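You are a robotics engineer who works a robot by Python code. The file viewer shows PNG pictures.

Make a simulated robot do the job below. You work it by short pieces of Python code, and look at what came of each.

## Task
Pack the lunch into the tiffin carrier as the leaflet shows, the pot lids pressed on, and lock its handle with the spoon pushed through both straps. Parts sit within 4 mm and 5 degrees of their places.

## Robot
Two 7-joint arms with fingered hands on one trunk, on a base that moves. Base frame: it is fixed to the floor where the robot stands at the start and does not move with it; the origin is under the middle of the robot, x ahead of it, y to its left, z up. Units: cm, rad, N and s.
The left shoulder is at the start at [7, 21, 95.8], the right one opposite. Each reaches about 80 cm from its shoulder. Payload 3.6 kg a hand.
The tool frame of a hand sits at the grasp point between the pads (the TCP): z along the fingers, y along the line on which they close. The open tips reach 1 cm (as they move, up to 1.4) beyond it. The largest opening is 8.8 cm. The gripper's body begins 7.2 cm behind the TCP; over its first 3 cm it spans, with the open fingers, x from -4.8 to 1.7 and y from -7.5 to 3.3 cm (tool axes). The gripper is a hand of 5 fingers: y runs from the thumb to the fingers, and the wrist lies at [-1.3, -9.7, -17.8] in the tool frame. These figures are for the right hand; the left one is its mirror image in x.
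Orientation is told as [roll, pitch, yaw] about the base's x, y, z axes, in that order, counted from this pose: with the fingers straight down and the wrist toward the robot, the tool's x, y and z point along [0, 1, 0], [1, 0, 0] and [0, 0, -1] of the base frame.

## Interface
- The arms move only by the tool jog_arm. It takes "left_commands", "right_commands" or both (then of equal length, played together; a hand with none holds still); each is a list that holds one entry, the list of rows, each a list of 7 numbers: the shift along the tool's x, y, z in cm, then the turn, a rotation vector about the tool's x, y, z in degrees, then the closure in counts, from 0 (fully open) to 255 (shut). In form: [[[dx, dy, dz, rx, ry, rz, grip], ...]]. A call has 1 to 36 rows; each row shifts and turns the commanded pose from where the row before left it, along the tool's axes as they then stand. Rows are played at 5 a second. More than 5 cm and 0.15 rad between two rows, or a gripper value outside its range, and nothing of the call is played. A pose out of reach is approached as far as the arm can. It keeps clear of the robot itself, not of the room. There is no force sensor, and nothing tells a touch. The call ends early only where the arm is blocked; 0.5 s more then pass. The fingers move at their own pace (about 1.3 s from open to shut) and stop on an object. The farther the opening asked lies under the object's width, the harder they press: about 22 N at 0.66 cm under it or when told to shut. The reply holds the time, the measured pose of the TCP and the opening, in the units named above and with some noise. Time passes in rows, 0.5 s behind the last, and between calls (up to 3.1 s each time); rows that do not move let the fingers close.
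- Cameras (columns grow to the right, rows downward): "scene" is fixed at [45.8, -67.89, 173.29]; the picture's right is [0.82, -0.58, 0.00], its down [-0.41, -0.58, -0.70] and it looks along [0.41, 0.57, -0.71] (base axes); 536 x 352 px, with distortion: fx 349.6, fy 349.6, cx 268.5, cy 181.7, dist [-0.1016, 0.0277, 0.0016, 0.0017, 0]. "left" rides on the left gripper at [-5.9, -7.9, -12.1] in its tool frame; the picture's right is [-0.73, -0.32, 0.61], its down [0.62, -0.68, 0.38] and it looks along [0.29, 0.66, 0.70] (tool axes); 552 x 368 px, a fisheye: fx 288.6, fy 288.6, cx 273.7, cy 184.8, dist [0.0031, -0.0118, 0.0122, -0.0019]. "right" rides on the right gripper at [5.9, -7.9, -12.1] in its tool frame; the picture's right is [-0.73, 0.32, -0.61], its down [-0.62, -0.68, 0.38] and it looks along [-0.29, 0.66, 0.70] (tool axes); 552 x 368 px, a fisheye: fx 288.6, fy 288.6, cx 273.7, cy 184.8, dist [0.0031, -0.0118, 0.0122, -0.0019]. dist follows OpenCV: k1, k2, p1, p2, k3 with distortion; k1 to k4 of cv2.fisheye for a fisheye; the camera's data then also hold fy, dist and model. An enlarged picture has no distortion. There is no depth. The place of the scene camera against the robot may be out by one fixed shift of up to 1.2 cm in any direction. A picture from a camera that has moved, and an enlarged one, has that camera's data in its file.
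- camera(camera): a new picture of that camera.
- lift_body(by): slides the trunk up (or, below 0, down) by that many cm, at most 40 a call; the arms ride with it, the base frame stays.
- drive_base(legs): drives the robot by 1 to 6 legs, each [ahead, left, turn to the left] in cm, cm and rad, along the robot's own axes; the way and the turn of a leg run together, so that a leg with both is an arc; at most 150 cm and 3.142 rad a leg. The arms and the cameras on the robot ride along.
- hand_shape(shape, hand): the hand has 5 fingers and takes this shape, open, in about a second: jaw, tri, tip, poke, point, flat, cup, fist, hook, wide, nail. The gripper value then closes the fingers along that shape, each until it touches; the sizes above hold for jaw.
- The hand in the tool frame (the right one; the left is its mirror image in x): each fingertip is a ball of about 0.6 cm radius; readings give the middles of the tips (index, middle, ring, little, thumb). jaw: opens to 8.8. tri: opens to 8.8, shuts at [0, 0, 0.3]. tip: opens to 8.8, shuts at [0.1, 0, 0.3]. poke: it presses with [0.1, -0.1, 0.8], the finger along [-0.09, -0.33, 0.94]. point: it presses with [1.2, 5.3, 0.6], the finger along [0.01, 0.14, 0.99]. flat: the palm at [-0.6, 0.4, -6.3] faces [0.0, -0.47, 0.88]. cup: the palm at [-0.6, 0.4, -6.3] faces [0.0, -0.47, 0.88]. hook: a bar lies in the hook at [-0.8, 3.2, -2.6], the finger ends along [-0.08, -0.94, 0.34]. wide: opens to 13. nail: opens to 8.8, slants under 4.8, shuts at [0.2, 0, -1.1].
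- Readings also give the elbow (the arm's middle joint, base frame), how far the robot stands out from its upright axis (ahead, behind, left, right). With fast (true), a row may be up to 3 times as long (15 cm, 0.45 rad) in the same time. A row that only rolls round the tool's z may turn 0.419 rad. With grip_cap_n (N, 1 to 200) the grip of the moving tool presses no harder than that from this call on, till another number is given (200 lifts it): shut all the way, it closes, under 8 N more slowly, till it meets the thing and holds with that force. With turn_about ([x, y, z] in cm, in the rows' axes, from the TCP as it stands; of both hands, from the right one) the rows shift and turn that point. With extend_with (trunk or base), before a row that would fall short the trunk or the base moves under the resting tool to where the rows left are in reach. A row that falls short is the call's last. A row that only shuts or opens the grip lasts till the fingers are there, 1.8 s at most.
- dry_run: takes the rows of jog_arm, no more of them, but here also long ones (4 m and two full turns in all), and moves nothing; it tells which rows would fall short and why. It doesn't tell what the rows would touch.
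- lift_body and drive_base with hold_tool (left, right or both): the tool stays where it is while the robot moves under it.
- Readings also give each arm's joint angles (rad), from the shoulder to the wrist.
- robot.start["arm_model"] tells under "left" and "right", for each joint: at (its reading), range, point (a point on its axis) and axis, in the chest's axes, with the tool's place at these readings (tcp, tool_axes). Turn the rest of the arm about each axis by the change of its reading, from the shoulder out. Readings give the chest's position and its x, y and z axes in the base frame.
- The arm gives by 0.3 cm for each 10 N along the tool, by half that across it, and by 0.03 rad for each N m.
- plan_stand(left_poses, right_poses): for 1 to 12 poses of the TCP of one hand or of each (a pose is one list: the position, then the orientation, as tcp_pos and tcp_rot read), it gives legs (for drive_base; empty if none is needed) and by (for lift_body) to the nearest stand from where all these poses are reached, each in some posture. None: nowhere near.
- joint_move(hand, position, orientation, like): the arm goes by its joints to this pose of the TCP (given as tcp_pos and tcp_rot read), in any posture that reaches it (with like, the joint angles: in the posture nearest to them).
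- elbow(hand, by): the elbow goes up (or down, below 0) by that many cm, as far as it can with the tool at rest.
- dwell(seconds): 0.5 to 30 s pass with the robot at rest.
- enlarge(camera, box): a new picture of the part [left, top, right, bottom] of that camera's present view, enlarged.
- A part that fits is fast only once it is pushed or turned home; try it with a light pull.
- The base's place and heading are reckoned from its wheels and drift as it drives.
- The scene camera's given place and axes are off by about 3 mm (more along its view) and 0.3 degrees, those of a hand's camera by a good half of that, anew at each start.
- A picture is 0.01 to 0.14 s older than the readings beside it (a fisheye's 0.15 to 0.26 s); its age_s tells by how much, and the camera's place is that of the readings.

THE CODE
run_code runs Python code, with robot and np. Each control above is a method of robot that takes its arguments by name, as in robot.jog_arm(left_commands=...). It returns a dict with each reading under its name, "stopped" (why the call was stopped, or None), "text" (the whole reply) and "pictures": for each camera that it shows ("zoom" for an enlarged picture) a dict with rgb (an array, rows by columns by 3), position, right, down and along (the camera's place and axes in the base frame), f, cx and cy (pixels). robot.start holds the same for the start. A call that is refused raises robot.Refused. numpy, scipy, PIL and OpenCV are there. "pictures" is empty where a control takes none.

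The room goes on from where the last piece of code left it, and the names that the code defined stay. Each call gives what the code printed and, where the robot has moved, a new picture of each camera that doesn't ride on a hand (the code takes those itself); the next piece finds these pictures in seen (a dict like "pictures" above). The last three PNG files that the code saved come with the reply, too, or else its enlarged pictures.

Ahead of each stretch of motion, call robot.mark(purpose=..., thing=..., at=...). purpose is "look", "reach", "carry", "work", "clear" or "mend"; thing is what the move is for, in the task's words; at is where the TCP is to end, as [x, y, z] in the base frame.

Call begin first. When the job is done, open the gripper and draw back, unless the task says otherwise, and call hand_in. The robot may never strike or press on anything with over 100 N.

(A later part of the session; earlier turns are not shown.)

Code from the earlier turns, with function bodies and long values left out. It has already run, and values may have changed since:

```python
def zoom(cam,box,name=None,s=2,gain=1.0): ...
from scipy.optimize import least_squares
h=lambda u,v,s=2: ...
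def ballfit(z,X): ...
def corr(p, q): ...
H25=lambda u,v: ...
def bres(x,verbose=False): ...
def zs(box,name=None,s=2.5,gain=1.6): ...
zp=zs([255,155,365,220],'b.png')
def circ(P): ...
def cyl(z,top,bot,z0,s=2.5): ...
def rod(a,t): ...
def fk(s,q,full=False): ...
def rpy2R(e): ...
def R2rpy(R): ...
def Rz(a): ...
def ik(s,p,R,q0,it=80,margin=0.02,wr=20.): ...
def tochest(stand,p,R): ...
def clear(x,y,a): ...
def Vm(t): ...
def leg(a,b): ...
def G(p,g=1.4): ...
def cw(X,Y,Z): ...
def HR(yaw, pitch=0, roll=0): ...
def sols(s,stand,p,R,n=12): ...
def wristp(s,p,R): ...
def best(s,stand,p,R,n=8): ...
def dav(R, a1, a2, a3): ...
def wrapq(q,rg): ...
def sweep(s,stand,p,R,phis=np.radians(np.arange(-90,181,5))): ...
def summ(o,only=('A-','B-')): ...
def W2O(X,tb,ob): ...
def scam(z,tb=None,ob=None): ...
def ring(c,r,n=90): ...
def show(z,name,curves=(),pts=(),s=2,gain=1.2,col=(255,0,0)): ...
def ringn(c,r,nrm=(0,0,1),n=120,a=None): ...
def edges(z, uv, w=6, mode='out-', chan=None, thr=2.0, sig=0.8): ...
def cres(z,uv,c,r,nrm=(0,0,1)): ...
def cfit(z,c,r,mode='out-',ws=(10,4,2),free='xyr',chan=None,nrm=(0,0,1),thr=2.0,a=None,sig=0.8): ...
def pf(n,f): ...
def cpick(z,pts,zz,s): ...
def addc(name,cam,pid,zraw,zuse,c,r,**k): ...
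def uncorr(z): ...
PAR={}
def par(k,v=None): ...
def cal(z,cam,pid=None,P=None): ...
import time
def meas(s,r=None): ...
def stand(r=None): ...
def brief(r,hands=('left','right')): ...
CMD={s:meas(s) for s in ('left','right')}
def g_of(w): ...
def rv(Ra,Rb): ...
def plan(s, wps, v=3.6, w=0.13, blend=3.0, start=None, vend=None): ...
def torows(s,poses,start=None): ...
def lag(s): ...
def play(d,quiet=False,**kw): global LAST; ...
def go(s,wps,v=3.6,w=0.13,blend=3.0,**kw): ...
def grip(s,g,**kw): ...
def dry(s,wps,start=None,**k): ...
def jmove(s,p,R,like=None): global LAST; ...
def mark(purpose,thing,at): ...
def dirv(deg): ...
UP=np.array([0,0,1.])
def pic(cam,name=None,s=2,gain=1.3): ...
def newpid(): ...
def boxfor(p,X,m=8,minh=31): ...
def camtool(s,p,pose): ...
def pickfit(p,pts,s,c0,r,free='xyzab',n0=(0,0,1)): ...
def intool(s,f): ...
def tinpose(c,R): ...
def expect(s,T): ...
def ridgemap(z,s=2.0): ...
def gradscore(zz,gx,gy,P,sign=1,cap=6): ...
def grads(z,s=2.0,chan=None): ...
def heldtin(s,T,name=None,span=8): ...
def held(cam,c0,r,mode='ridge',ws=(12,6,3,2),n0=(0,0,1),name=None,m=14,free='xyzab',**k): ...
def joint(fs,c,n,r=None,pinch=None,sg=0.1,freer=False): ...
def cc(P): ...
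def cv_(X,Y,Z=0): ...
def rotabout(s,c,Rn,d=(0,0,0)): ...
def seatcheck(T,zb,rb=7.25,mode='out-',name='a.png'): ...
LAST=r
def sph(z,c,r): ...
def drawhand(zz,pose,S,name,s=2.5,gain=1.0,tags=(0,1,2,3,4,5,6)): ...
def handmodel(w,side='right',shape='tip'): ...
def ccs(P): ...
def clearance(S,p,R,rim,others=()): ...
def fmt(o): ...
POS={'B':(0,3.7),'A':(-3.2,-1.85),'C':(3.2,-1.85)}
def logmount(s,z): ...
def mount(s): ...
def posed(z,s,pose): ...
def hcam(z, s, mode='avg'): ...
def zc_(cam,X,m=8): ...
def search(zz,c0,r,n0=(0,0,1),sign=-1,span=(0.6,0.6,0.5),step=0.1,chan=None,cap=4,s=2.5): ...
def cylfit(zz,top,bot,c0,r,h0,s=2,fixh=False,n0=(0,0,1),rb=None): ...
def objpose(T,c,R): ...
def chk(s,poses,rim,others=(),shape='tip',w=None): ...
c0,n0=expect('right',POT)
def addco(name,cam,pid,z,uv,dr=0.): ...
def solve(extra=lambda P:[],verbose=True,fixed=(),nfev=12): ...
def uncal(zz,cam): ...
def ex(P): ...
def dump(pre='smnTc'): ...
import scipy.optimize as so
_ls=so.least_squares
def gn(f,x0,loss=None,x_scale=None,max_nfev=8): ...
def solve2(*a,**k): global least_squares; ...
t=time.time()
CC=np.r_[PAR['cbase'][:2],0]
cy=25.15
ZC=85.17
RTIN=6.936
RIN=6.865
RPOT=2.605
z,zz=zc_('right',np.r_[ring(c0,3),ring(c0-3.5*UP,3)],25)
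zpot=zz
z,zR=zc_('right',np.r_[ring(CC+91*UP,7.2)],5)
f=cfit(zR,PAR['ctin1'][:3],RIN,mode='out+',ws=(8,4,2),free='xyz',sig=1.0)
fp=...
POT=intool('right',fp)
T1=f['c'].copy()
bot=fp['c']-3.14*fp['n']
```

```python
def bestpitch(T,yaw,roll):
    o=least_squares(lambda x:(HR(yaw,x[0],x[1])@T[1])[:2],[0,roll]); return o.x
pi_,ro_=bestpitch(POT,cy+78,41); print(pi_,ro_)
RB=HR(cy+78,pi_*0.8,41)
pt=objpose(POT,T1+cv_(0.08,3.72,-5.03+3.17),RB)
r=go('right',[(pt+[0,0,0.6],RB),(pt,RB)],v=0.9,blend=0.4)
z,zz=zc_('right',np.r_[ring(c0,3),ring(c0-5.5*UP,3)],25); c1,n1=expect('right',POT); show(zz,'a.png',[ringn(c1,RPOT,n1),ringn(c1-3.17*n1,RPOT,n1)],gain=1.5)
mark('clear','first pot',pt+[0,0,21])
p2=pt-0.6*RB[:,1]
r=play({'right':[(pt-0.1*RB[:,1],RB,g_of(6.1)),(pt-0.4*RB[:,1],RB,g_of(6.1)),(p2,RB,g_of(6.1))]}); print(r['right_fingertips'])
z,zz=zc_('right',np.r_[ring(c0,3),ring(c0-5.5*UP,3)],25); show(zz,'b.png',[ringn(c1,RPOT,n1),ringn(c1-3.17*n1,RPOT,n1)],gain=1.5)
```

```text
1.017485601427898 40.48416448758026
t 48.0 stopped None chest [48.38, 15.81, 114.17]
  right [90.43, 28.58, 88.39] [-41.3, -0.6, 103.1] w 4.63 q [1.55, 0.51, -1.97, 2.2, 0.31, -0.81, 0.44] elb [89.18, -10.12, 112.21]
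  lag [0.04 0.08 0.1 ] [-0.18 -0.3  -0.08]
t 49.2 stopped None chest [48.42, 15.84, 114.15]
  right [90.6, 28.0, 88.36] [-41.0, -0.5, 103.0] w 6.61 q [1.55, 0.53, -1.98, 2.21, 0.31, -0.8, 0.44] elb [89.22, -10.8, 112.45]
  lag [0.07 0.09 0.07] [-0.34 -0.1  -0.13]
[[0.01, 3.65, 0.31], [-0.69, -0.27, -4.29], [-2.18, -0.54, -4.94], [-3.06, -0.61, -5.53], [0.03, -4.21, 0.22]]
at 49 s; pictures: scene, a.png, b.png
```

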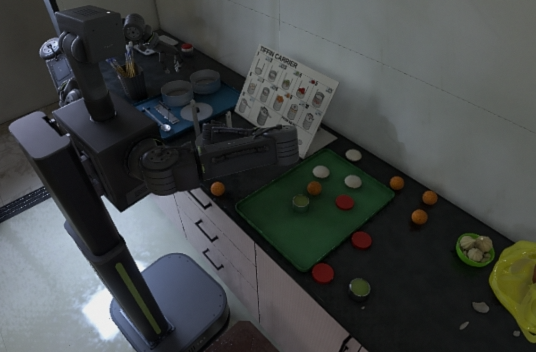

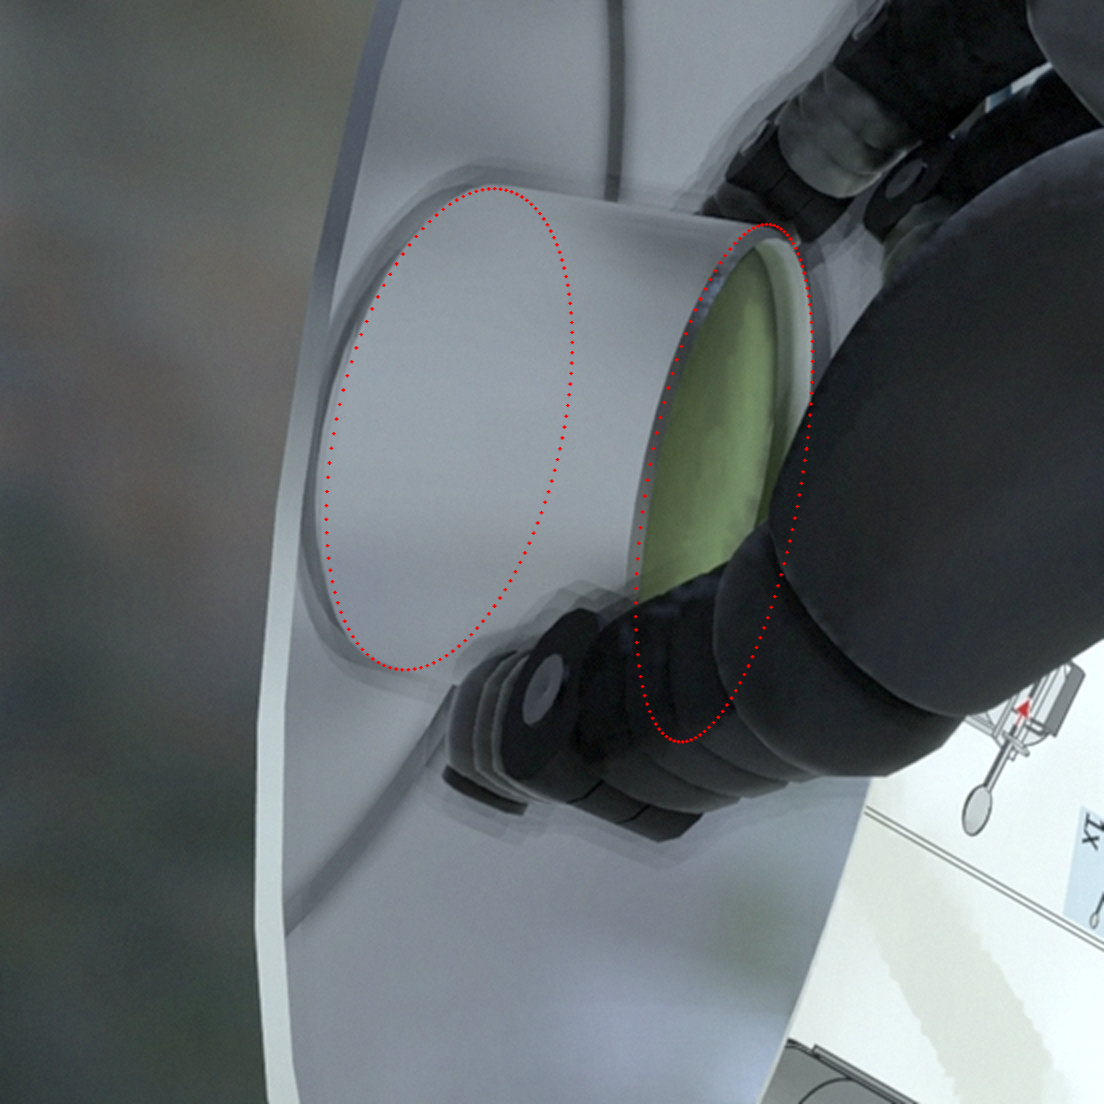

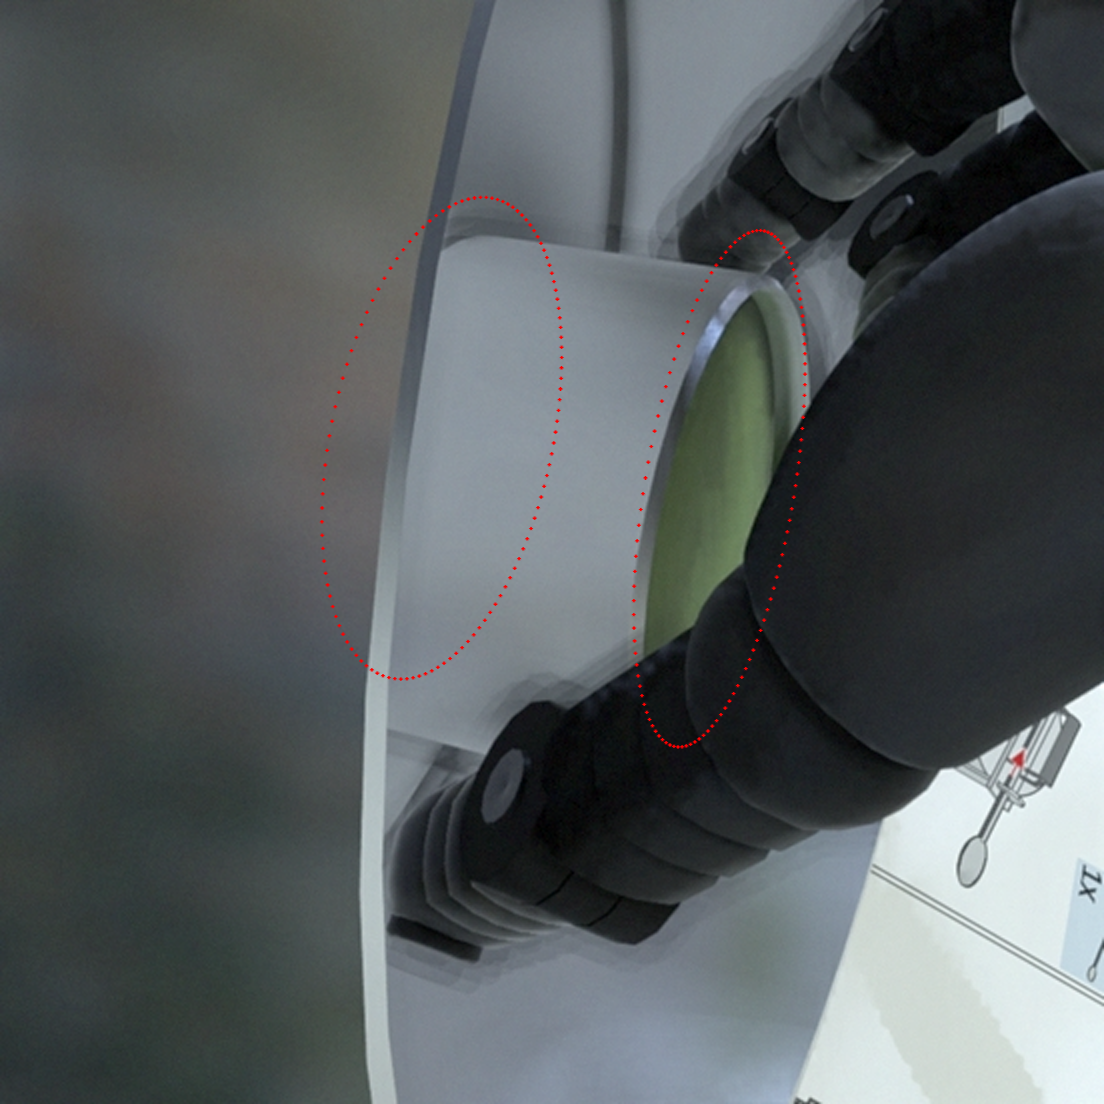

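```python
zq=zz
c_,n_=pickfit(zq,[(765,277),(795,310),(809,390),(715,315),(680,390),(652,500),(636,640)],2,c1+cv_(0.5,0),RPOT,free='xyz'); print(cc(c_)-cc(T1))
z,zR=zc_('right',np.r_[ring(CC+91*UP,7.2)],5)
f=cfit(zR,search(zR,T1,RIN,sign=1,span=(0.3,0.3,0.3)),RIN,mode='out+',ws=(6,4,2),free='xyz',sig=1.0); pf('tin',f); print(cc(f['c']),'pot rel',cc(c_)-cc(f['c']))
show(zR,'a.png',[ringn(f['c'],RIN),ringn(c_,RPOT)],gain=1.4)
z,zL=zc_('left',np.r_[ring(c_,4)],5); show(zL,'b.png',[ringn(c_,RPOT),ringn(T1,RTIN)],gain=1.4)
```

```text
[ 0.53  3.83 -1.75]
tin c [87.453, 26.26, 90.877] r 6.865 n [0.0, 0.0] 58 0.34
[ 0.02  0.26 90.88] pot rel [ 0.37  3.77 -1.65]
at 49 s; pictures: a.png, b.png
```

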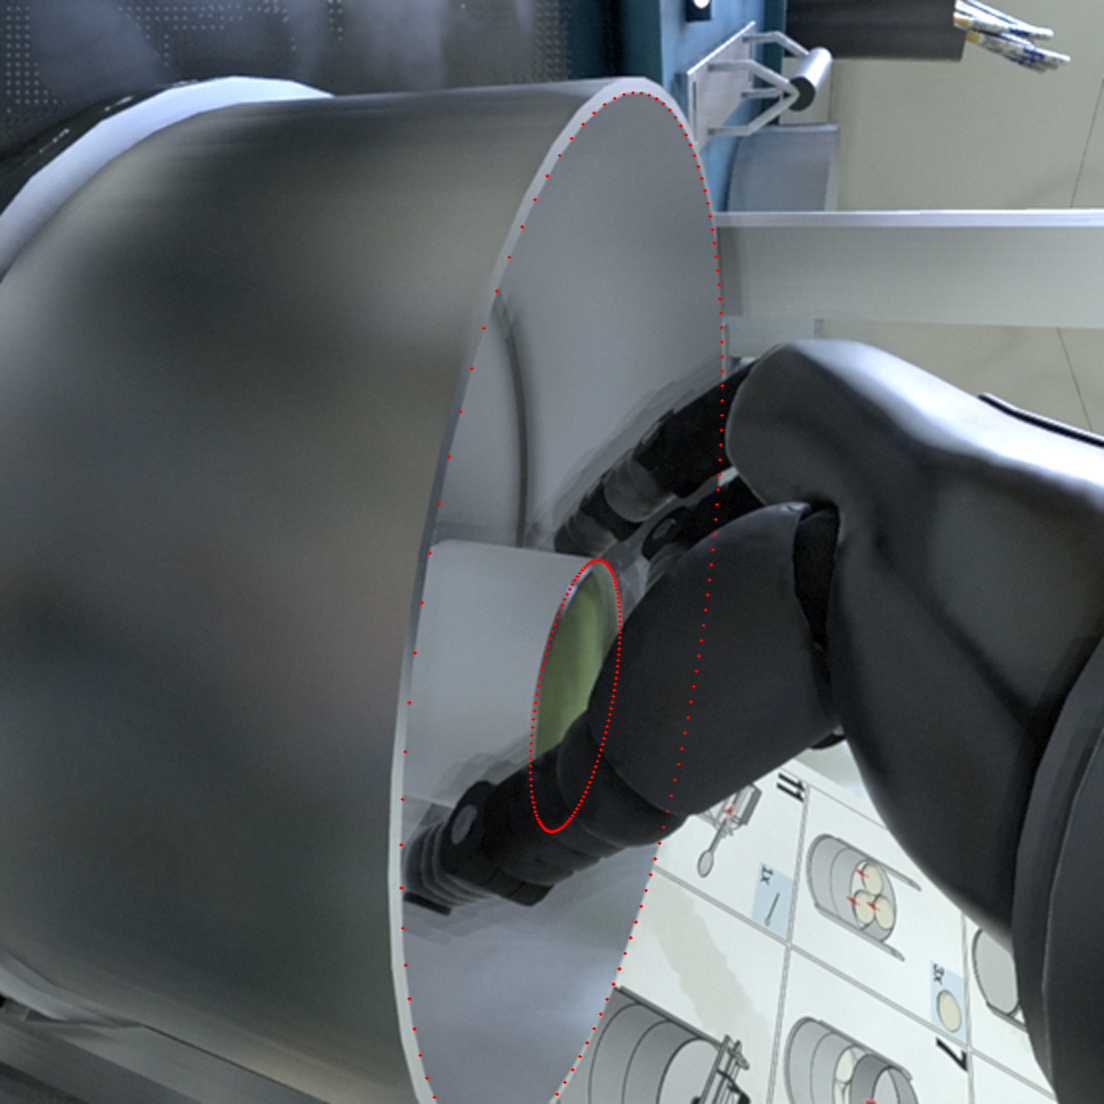

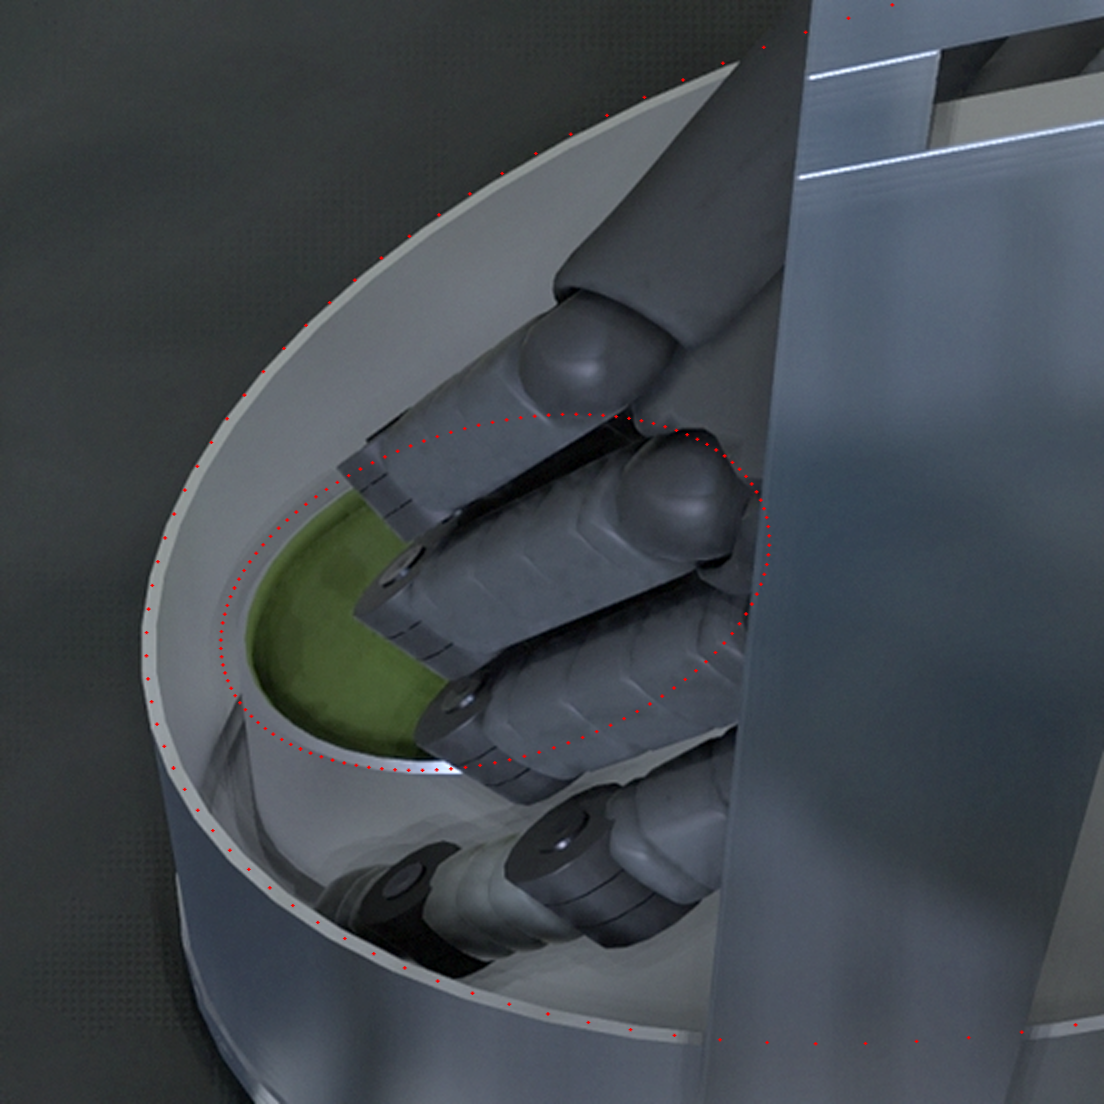

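```python
zp2=cal(uncorr(zp),'scene'); zq2=cal(uncorr(zq),'scene'); ZT=ZC+0.43
OBJ={}
for n,z,pts,zz_,r_,ch in [('pot2',zp2,[(454,598),(552,521),(657,600),(560,673)],ZT+3.15,RPOT,None),('pot3',zq2,[(744,665),(840,576),(968,695),(875,778)],ZC+3.15,RPOT,None),
      ('lid1',zp2,[(979,605),(1080,528),(1202,622),(1105,694)],ZT+1.1,2.92,(1,0,0)),('lid2',zq2,[(762,150),(855,70),(979,175),(885,246)],ZC+1.1,2.92,(1,0,0)),('lid3',zq2,[(339,505),(445,410),(570,520),(460,614)],ZC+1.1,2.92,(1,0,0))]:
    c,r0=cpick(z,pts,zz_,2.5); f=cfit(z,c,r0,ws=(3,2),chan=ch); pf(n,f); OBJ[n]=f['c']
def armchk(s,poses,q0=None):
    pass
RA=HR(cy+25,0,-8)
def pinchpose(c,R,dz=0.2): return np.array(c)-R@[0,0,dz]
g2=pinchpose(OBJ['pot2']-0.85*UP,RA); p,R=CMD['right']
W=[(p+[0,0,20.5],R),(cw(9,2,110),HR(90,0,30),g_of(7)),(g2+[-1,6,17],HR(60,0,3),g_of(7.4)),(g2+[0,0,4.5],RA,g_of(7.4))]
P=plan('right',W,v=3.6,w=0.14,blend=[2.5,4,6]); chk('right',P,91.0,w=6.8); dry('right',W); print(len(P))
```

```text
pot2 c [95.537, -13.778, 88.75] r 2.627 n [0.0, 0.0] 118 0.16
pot3 c [62.98, -7.523, 88.32] r 23.703 n [0.0, 0.0] 12 0.42
lid1 c [108.006, -21.252, 86.7] r 2.915 n [0.0, 0.0] 120 0.12
lid2 c [95.946, 6.283, 86.27] r 7.768 n [0.0, 0.0] 5 0.40
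numpy/_core/_methods.py:222: RuntimeWarning: Degrees of freedom <= 0 for slice
  ret = _var(a, axis=axis, dtype=dtype, out=out, ddof=ddof,
numpy/_core/_methods.py:180: RuntimeWarning: invalid value encountered in divide
  arrmean = um.true_divide(arrmean, div, out=arrmean,
numpy/_core/_methods.py:214: RuntimeWarning: invalid value encountered in scalar divide
  ret = ret.dtype.type(ret / rcount)
lid3 c [61.24, -2.912, 86.27] r 6.727 n [0.0, 0.0] 0 nan
clear: strap 1.18(4) wall 0.06(0) floor 4.08
dry: every row is in reach
right fingertips at the last pose, as now bent (base frame): [[97.8, -11.0, 92.3], [96.3, -14.8, 96.8], [97.3, -15.9, 97.2], [98.1, -16.7, 97.6], [92.8, -17.0, 92.3]]
22
at 49 s; pictures: scene
```

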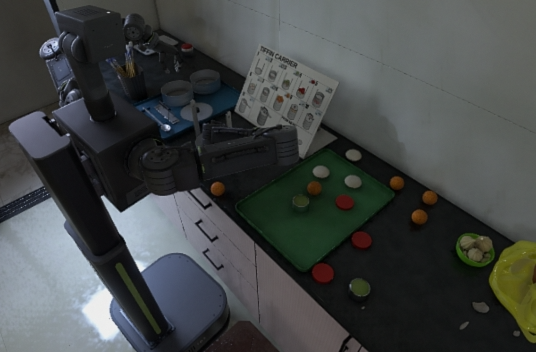

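```python
zq2=cal(zoom('scene',[300,225,385,305]),'scene')
for n,z,pts,zz_,r_,ch in [('pot3',zq2,[(744,665),(840,576),(968,695),(875,778)],ZC+3.15,RPOT,None),('lid2',zq2,[(762,150),(855,70),(979,175),(885,246)],ZC+1.1,2.92,(1,0,0)),('lid3',zq2,[(339,505),(445,410),(570,520),(460,614)],ZC+1.1,2.92,(1,0,0))]:
    c,r0=cpick(z,pts,zz_,2.5); f=cfit(z,c,r0,ws=(3,2),chan=ch); pf(n,f); OBJ[n]=f['c']
mark('reach','second pot',g2)
r=play({'right':P}); print(r['right_fingertips'])
def findcirc(cam,c0,r,name=None,sign=-1,chan=None,span=(0.5,0.5,0.4),free='xyz',m=20,n0=(0,0,1),step=0.1):
    z,zz=zc_(cam,ringn(c0,r+0.3,n0),m); c=search(zz,c0,r,n0,sign,span,step,chan)
    f=cfit(zz,c,r,mode='out-' if sign<0 else 'out+',ws=(6,3,2),free=free,chan=chan,sig=1.1,nrm=n0); f['z']=zz; f['raw']=z; pf(cam,f)
    if name: show(zz,name,[ringn(f['c'],f['r'],f['n'])],gain=1.4)
    return f
fp=findcirc('right',OBJ['pot2'],RPOT,'a.png')
fl=findcirc('left',T1+cv_(0.4,3.75,-1.7),RPOT,'b.png',span=(0.4,0.4,0),free='xy'); print(cc(fl['c']))
```

```text
pot3 c [89.025, -45.939, 88.32] r 2.611 n [0.0, 0.0] 120 0.17
lid2 c [101.823, -34.803, 86.27] r 2.910 n [0.0, 0.0] 120 0.09
lid3 c [85.12, -36.182, 86.27] r 2.908 n [0.0, 0.0] 120 0.10
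t 55.0 stopped None chest [48.36, 15.86, 113.51]
  right [95.41, -13.85, 92.63] [7.8, -0.1, 50.3] w 7.32 q [2.0, 1.71, -2.07, 1.94, 1.92, -1.01, -0.51] elb [64.5, -33.7, 111.72]
  lag [-0.15 -0.05  0.03] [-0.09 -0.2   0.16]
[[0.04, 4.27, 0.28], [-0.67, -0.28, -3.99], [-2.06, -0.49, -4.78], [-3.08, -0.71, -5.21], [0.03, -4.37, 0.19]]
right c [95.758, -13.364, 88.506] r 2.605 n [0.0, 0.0] 92 0.36
left c [90.738, 27.775, 89.281] r 2.605 n [0.0, 0.0] 49 0.30
[ 0.04  3.88 89.28]
at 55 s; pictures: scene, a.png, b.png
```

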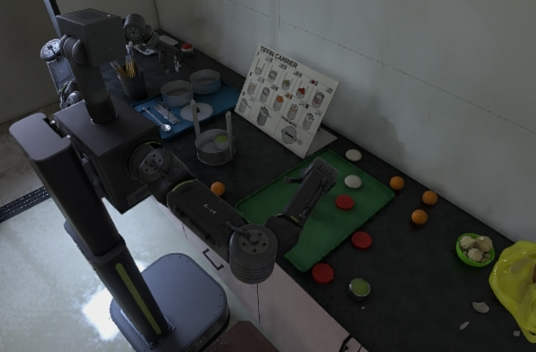

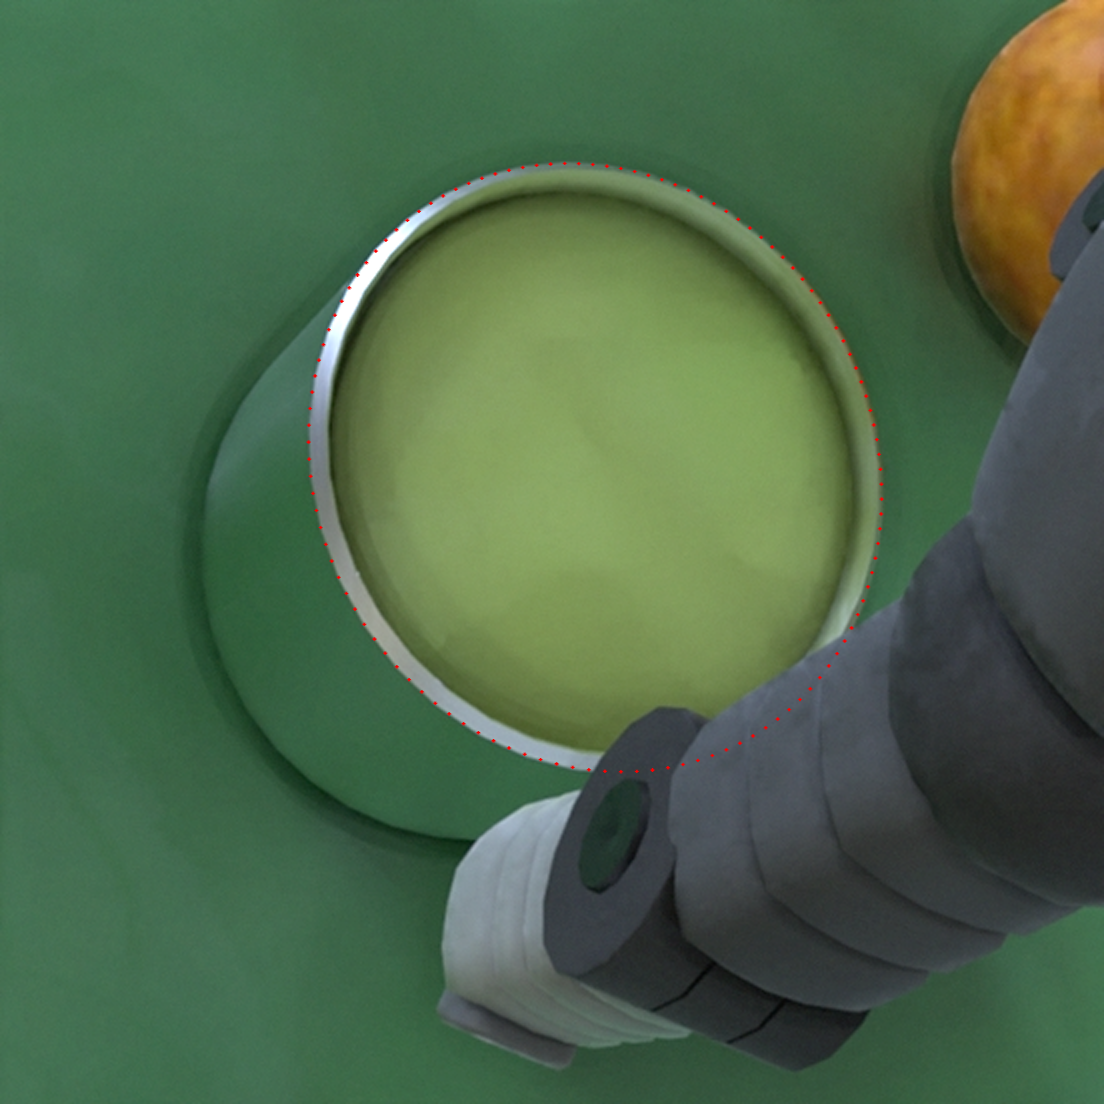

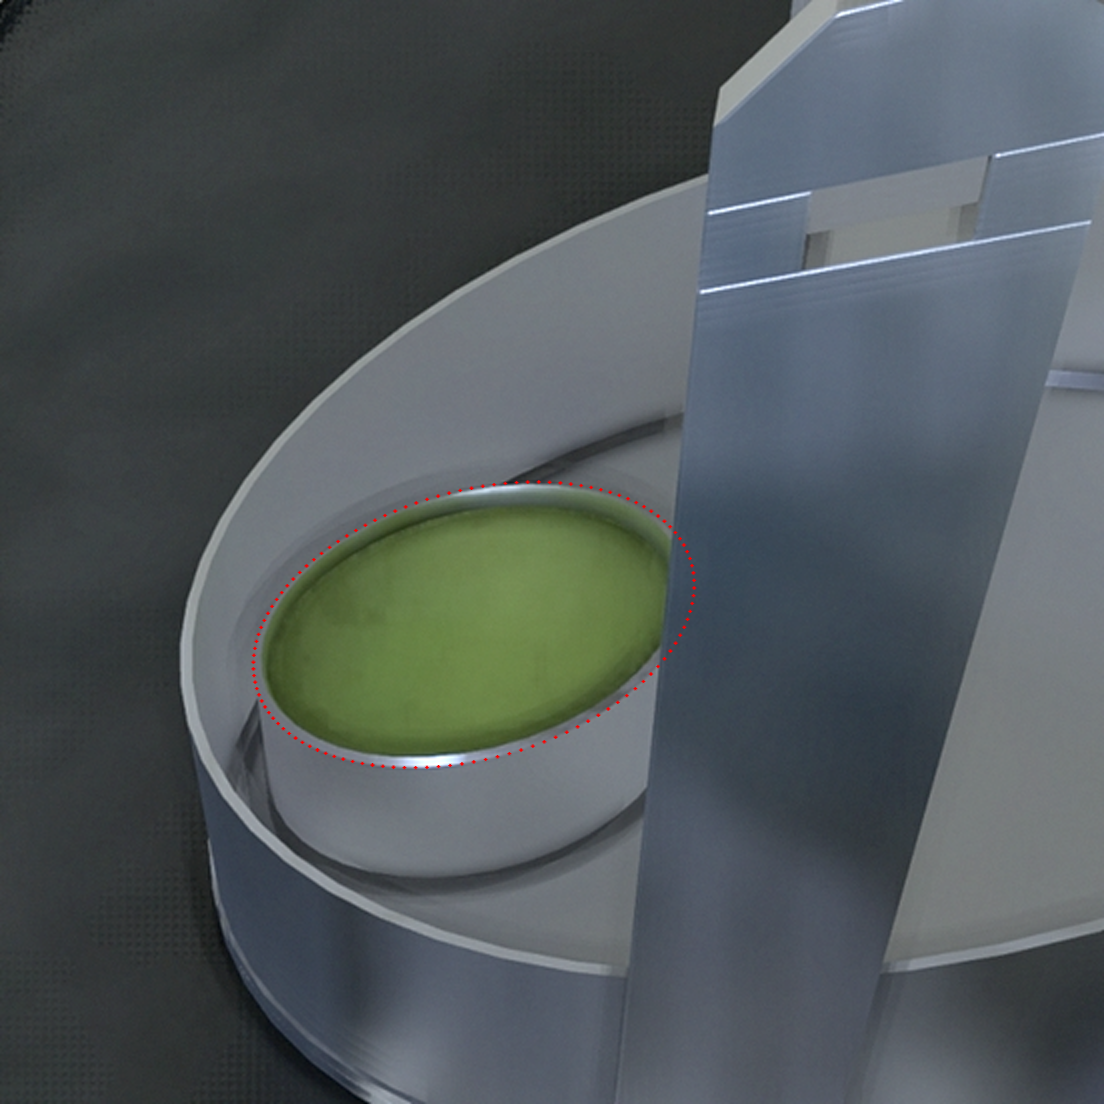

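```python
fs=findcirc('scene',fl['c'],RPOT,span=(0.4,0.4,0),free='xy',m=12); print(cc(fs['c']))
ts=findcirc('scene',T1,RIN,sign=1,span=(0.4,0.4,0),free='xy',m=5); print(cc(ts['c']))
c2=np.array([95.66,-13.52,88.62]); g2=pinchpose(c2-0.9*UP,RA)
r=go('right',[(g2+[0,0,2],RA,g_of(7.0)),(g2,RA,g_of(6.8))],v=2,blend=1,quiet=True)
z,zz=zc_('right',np.r_[ring(c2,4),ring(c2-3.5*UP,3)],15); show(zz,'a.png',[ringn(c2,RPOT)],gain=1.4)
mark('carry','second pot',cw(*POS['A'],88.5))
r=grip('right',255); print(r['right_fingertips'])
r=go('right',[(g2+[0,0,5],RA)],v=2.5); print(r['right_fingertips'])
c0=c2+5*UP
z,zz=zc_('right',np.r_[ring(c0,3),ring(c0-3.5*UP,3)],15); zpot=zz; show(zz,'b.png',[ringn(c0,RPOT),ringn(c0-3.15*UP,RPOT)],gain=1.4)
```

```text
scene c [90.83, 27.685, 89.281] r 2.605 n [0.0, 0.0] 73 0.29
[ 0.16  3.93 89.28]
scene c [87.337, 26.313, 90.981] r 6.865 n [0.0, 0.0] 91 0.20
[-0.08  0.18 90.98]
t 57.7 stopped None chest [48.37, 15.86, 113.51]
  right [95.64, -13.47, 88.07] [8.1, 0.1, 50.3] w 4.68 q [1.92, 1.66, -2.15, 1.91, 1.93, -0.84, -0.58] elb [65.43, -33.58, 111.96]
  lag [-0.04  0.07  0.15] [0.01 0.1  0.16]
[[0.08, 2.65, 0.33], [-0.78, -0.3, -4.35], [-2.12, -0.53, -4.87], [-2.98, -0.68, -5.34], [-0.03, -3.15, 0.27]]
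t 59.0 stopped None chest [48.36, 15.85, 113.51]
  right [95.75, -13.39, 92.98] [8.0, -0.1, 50.3] w 4.57 q [1.96, 1.69, -2.02, 1.94, 1.92, -1.0, -0.5] elb [65.0, -33.7, 111.8]
  lag [0.07 0.15 0.06] [ 0.02 -0.06  0.16]
[[0.08, 2.67, 0.28], [-0.66, -0.18, -4.97], [-2.18, -0.44, -5.41], [-3.1, -0.51, -5.88], [0.01, -3.27, 0.23]]
at 59 s; pictures: scene, a.png, b.png
```

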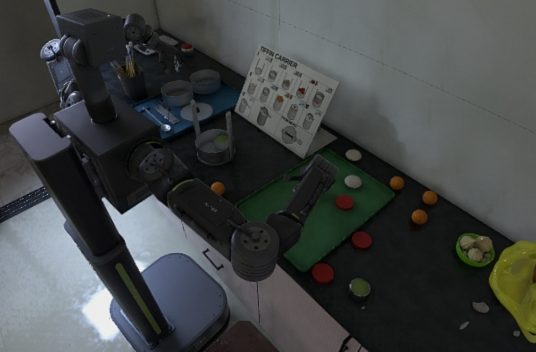

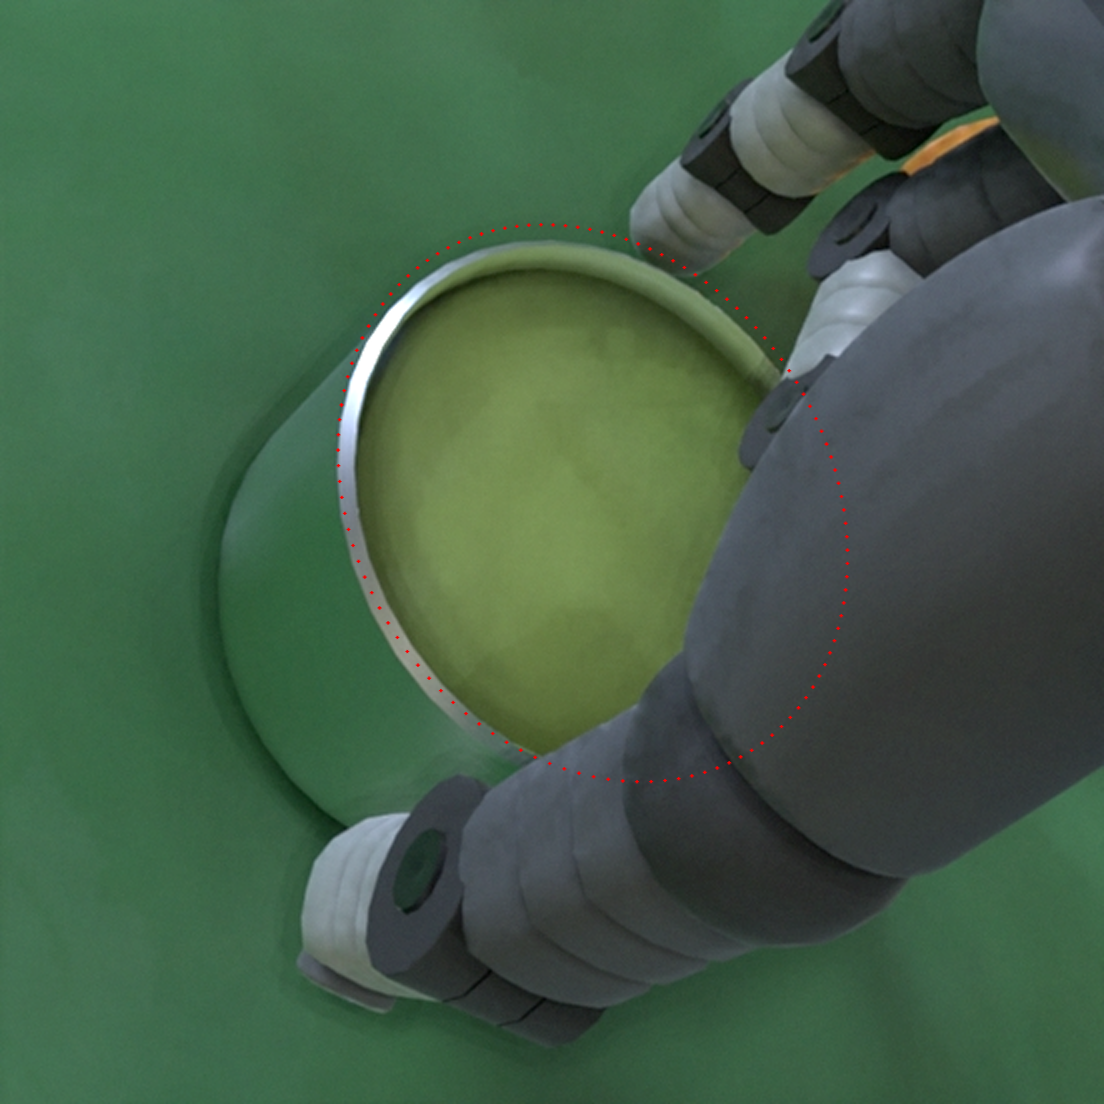

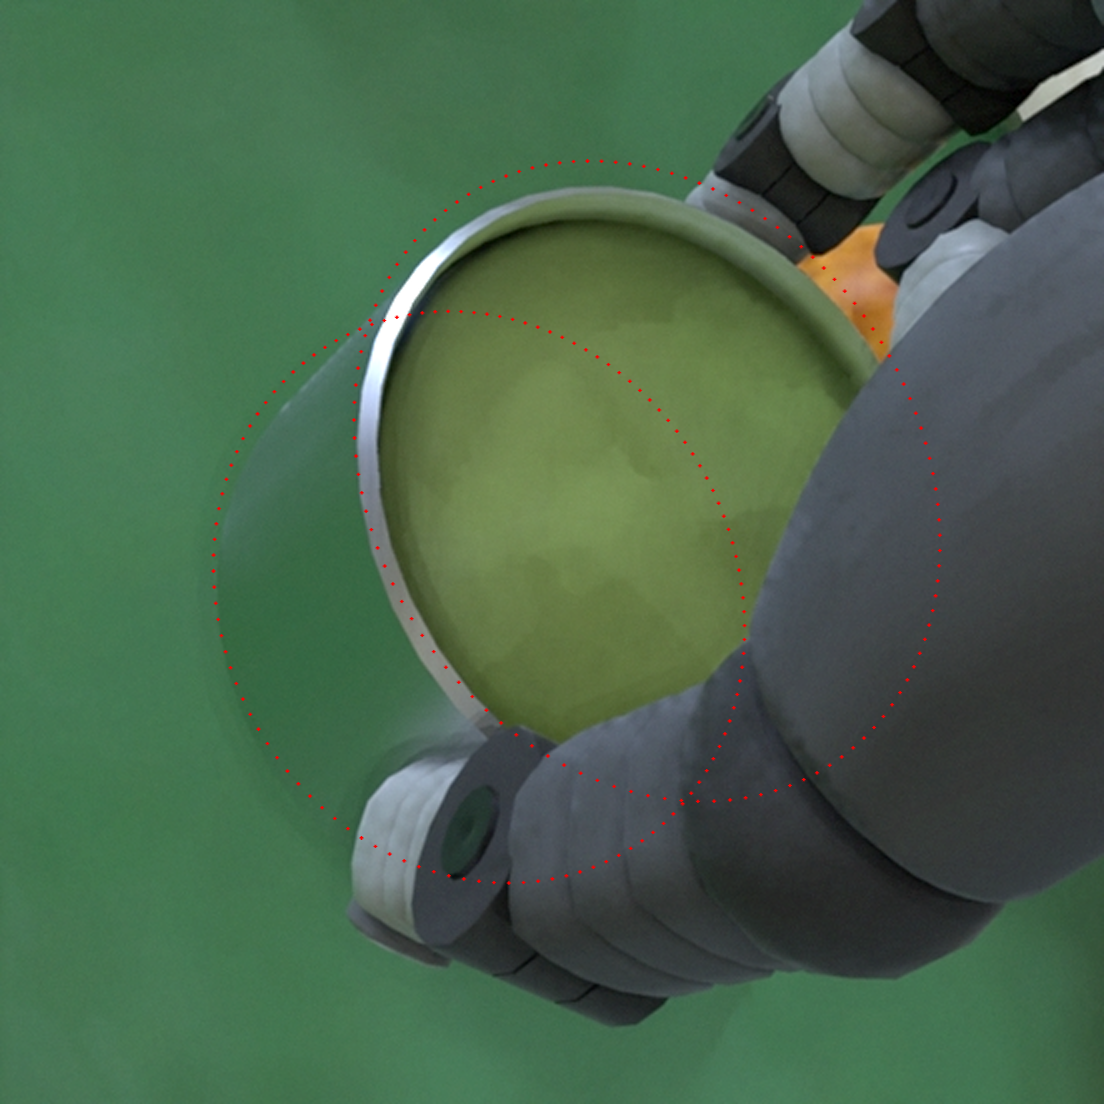

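```python
fp=findcirc('right',c0+[-0.1,-0.1,-0.1],RPOT,span=(0.4,0.4,0.4)); POT=intool('right',fp); print(POT)
f2=cfit(fp['z'],fp['c'],RPOT,ws=(3,2),free='xyzab',sig=1.1); pf('tilt',f2)
T1=np.array([87.33,26.33,90.98]); PZ=T1[2]-1.72
def tw(X,Y,Z,T=None): return np.r_[(T1 if T is None else T)[:2],0]+cv_(X,Y,Z)
tgt=objpose(POT,tw(-3.2,-1.87,PZ),RA)
oth=[(0.16,3.93,PZ,2.6)]
W=[(np.array([92,0,106.]),RA),(cw(9,-2,111),RA),(tgt+[0,0,21],RA),(tgt+[0,0,1.8],RA,None,2.6)]
P=plan('right',W,v=3.2,blend=[5,4,3]); chk('right',P,91,oth,w=5.4); dry('right',W)
```

```text
right c [95.701, -13.697, 93.488] r 2.605 n [0.0, 0.0] 55 0.22
(array([-0.04, -0.11, -0.58]), array([ 0.14,  0.  , -0.99]))
tilt c [95.688, -13.707, 93.503] r 2.605 n [0.006, -0.004] 55 0.17
clear: strap 1.54(0) wall 1.08(0) other 2.33(1) floor 5.19
dry: every row is in reach
right fingertips at the last pose, as now bent (base frame): [[85.8, 30.6, 90.2], [85.1, 27.6, 95.3], [86.1, 26.5, 95.6], [86.8, 25.7, 95.9], [82.0, 26.1, 90.2]]
at 59 s; pictures: scene, 241_zoom.png
```

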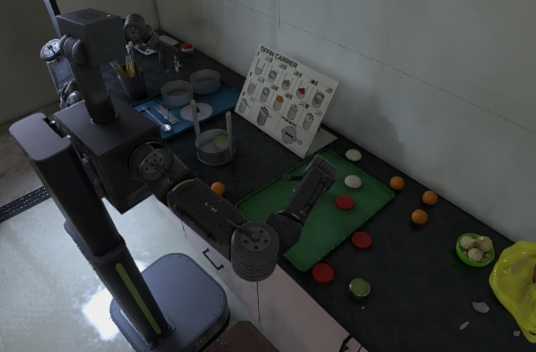

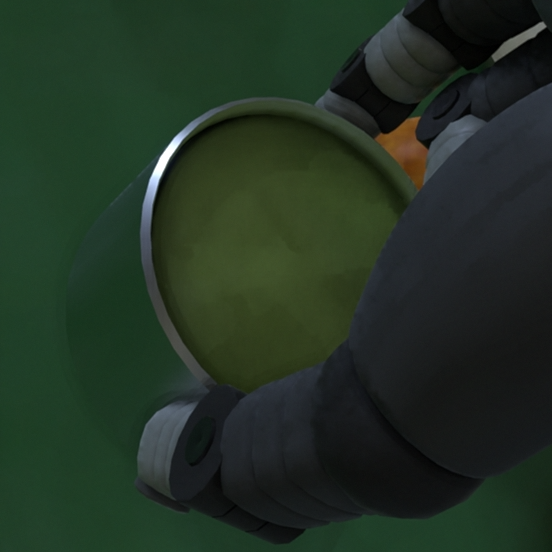

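```python
r=play({'right':P})
def rel(s,T,r_,tinc,name='a.png',chan=None,sign=-1):
    c0,n0=expect(s,T); fp=findcirc(s,c0,r_,span=(0.3,0.3,0.3),chan=chan,sign=sign,n0=n0)
    ft=findcirc(s,tinc,RIN,sign=1,span=(0.4,0.4,0.4),m=5); show(ft['z'],name,[ringn(ft['c'],RIN),ringn(fp['c'],r_,n0)],gain=1.4)
    print('tin',cc(ft['c']),'obj rel',cc(fp['c'])-cc(ft['c'])); return fp,ft
fp,ft=rel('right',POT,RPOT,T1)
```

```text
t 65.3 stopped None chest [48.42, 16.03, 113.94]
  right [84.13, 28.49, 90.46] [8.0, 0.1, 50.3] w 4.39 q [1.84, 0.38, -2.04, 2.24, 0.83, -0.86, 1.58] elb [89.13, -6.42, 120.38]
  lag [-0.13 -0.1  -0.03] [-0.07  0.01  0.16]
right c [84.521, 28.509, 90.846] r 2.605 n [-0.0, -0.0] 40 0.23
right c [87.653, 26.331, 90.852] r 6.865 n [0.0, 0.0] 54 0.25
tin [ 0.04  0.48 90.85] obj rel [-3.3  -1.91 -0.01]
at 65 s; pictures: scene, a.png
```

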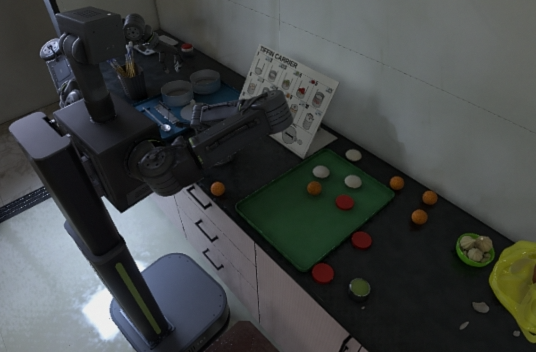

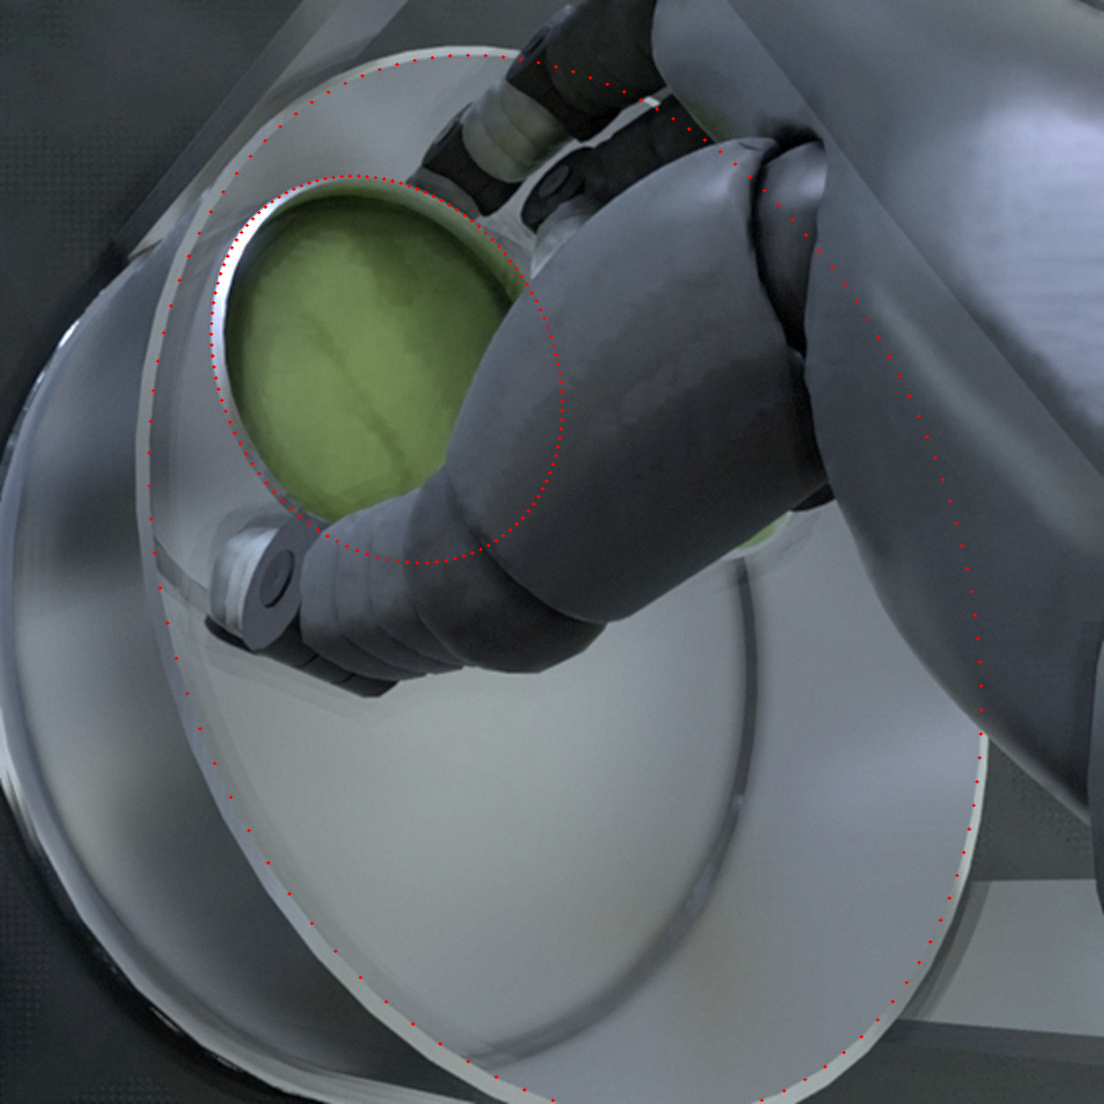

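```python
print(LAST['right_fingertips'],intool('right',fp)[0])
p,R=CMD['right']; pt=p+cv_(0.08,0.03,-1.72)
r=go('right',[(pt,R)],v=0.9,quiet=True)
mark('clear','second pot',pt+[0,0,21])
r=grip('right',g_of(6.1)); print(r['right_fingertips'])
c1=fp['c']+pt-p
fp=findcirc('right',c1,RPOT,'a.png',span=(0.3,0.3,0.3),m=35); ft=findcirc('right',ft['c'],RIN,sign=1,span=(0.3,0.3,0.3),m=5); print(cc(fp['c'])-cc(ft['c']))
RC=HR(cy-20,0,28); Rg=HR(0,0,28); g3=pinchpose(OBJ['pot3']-0.9*UP,Rg)
W=[(pt+[0,0,20.5],R),(cw(9,-1,110),HR(40,0,0),g_of(7)),(np.array([91,-22,104]),HR(10,0,20),g_of(7.4)),(g3+[0,2,11],Rg),(g3+[0,0,4.5],Rg,g_of(7.4))]
P=plan('right',W,v=4,w=0.14,blend=[2.5,4,8,4]); chk('right',P,91.0,w=6.2); dry('right',W); print(len(P),summ(sweep('right',stand(),g3,Rg)))
```

```text
[[0.06, 2.54, 0.32], [-0.66, -0.18, -4.97], [-2.08, -0.27, -5.48], [-3.1, -0.51, -5.88], [0.03, -3.32, 0.24]] [-0.2   0.11 -0.39]
t 67.9 stopped None chest [48.3, 15.95, 113.67]
  right [84.24, 28.52, 88.82] [8.0, 0.1, 50.3] w 6.21 q [1.8, 0.37, -2.06, 2.23, 0.77, -0.85, 1.61] elb [89.42, -6.02, 119.1]
  lag [-0.08 -0.01  0.05] [-0.07  0.01  0.16]
[[0.01, 3.6, 0.38], [-0.63, -0.28, -4.07], [-2.13, -0.45, -4.79], [-2.96, -0.75, -5.31], [-0.05, -3.74, 0.18]]
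right c [84.496, 28.694, 88.931] r 2.605 n [0.0, 0.0] 17 0.43
right c [87.644, 26.341, 90.962] r 6.865 n [0.0, 0.0] 53 0.23
[-3.47 -1.85 -2.03]
clear: strap 1.60(0) wall 0.85(2) floor 4.60
dry: right hand would fall short: row 3, 4, 5 (row 3: joint 1, 4, 6 at its end (1 is at the shoulder); short by 17.2 cm and 0.262 rad; another posture of the arm reaches the last pose; with extend_with the robot looks for a place from which the rows are in reach)
right fingertips at the last pose, as now bent (base frame): [[92.7, -45.9, 91.9], [88.8, -44.5, 96.0], [88.6, -45.4, 97.4], [88.4, -46.0, 98.2], [85.4, -45.9, 92.0]]
28 A- 29..180 best 125 m0.52 ; B- -90..180 best 59 m0.34
at 68 s; pictures: scene, a.png
```

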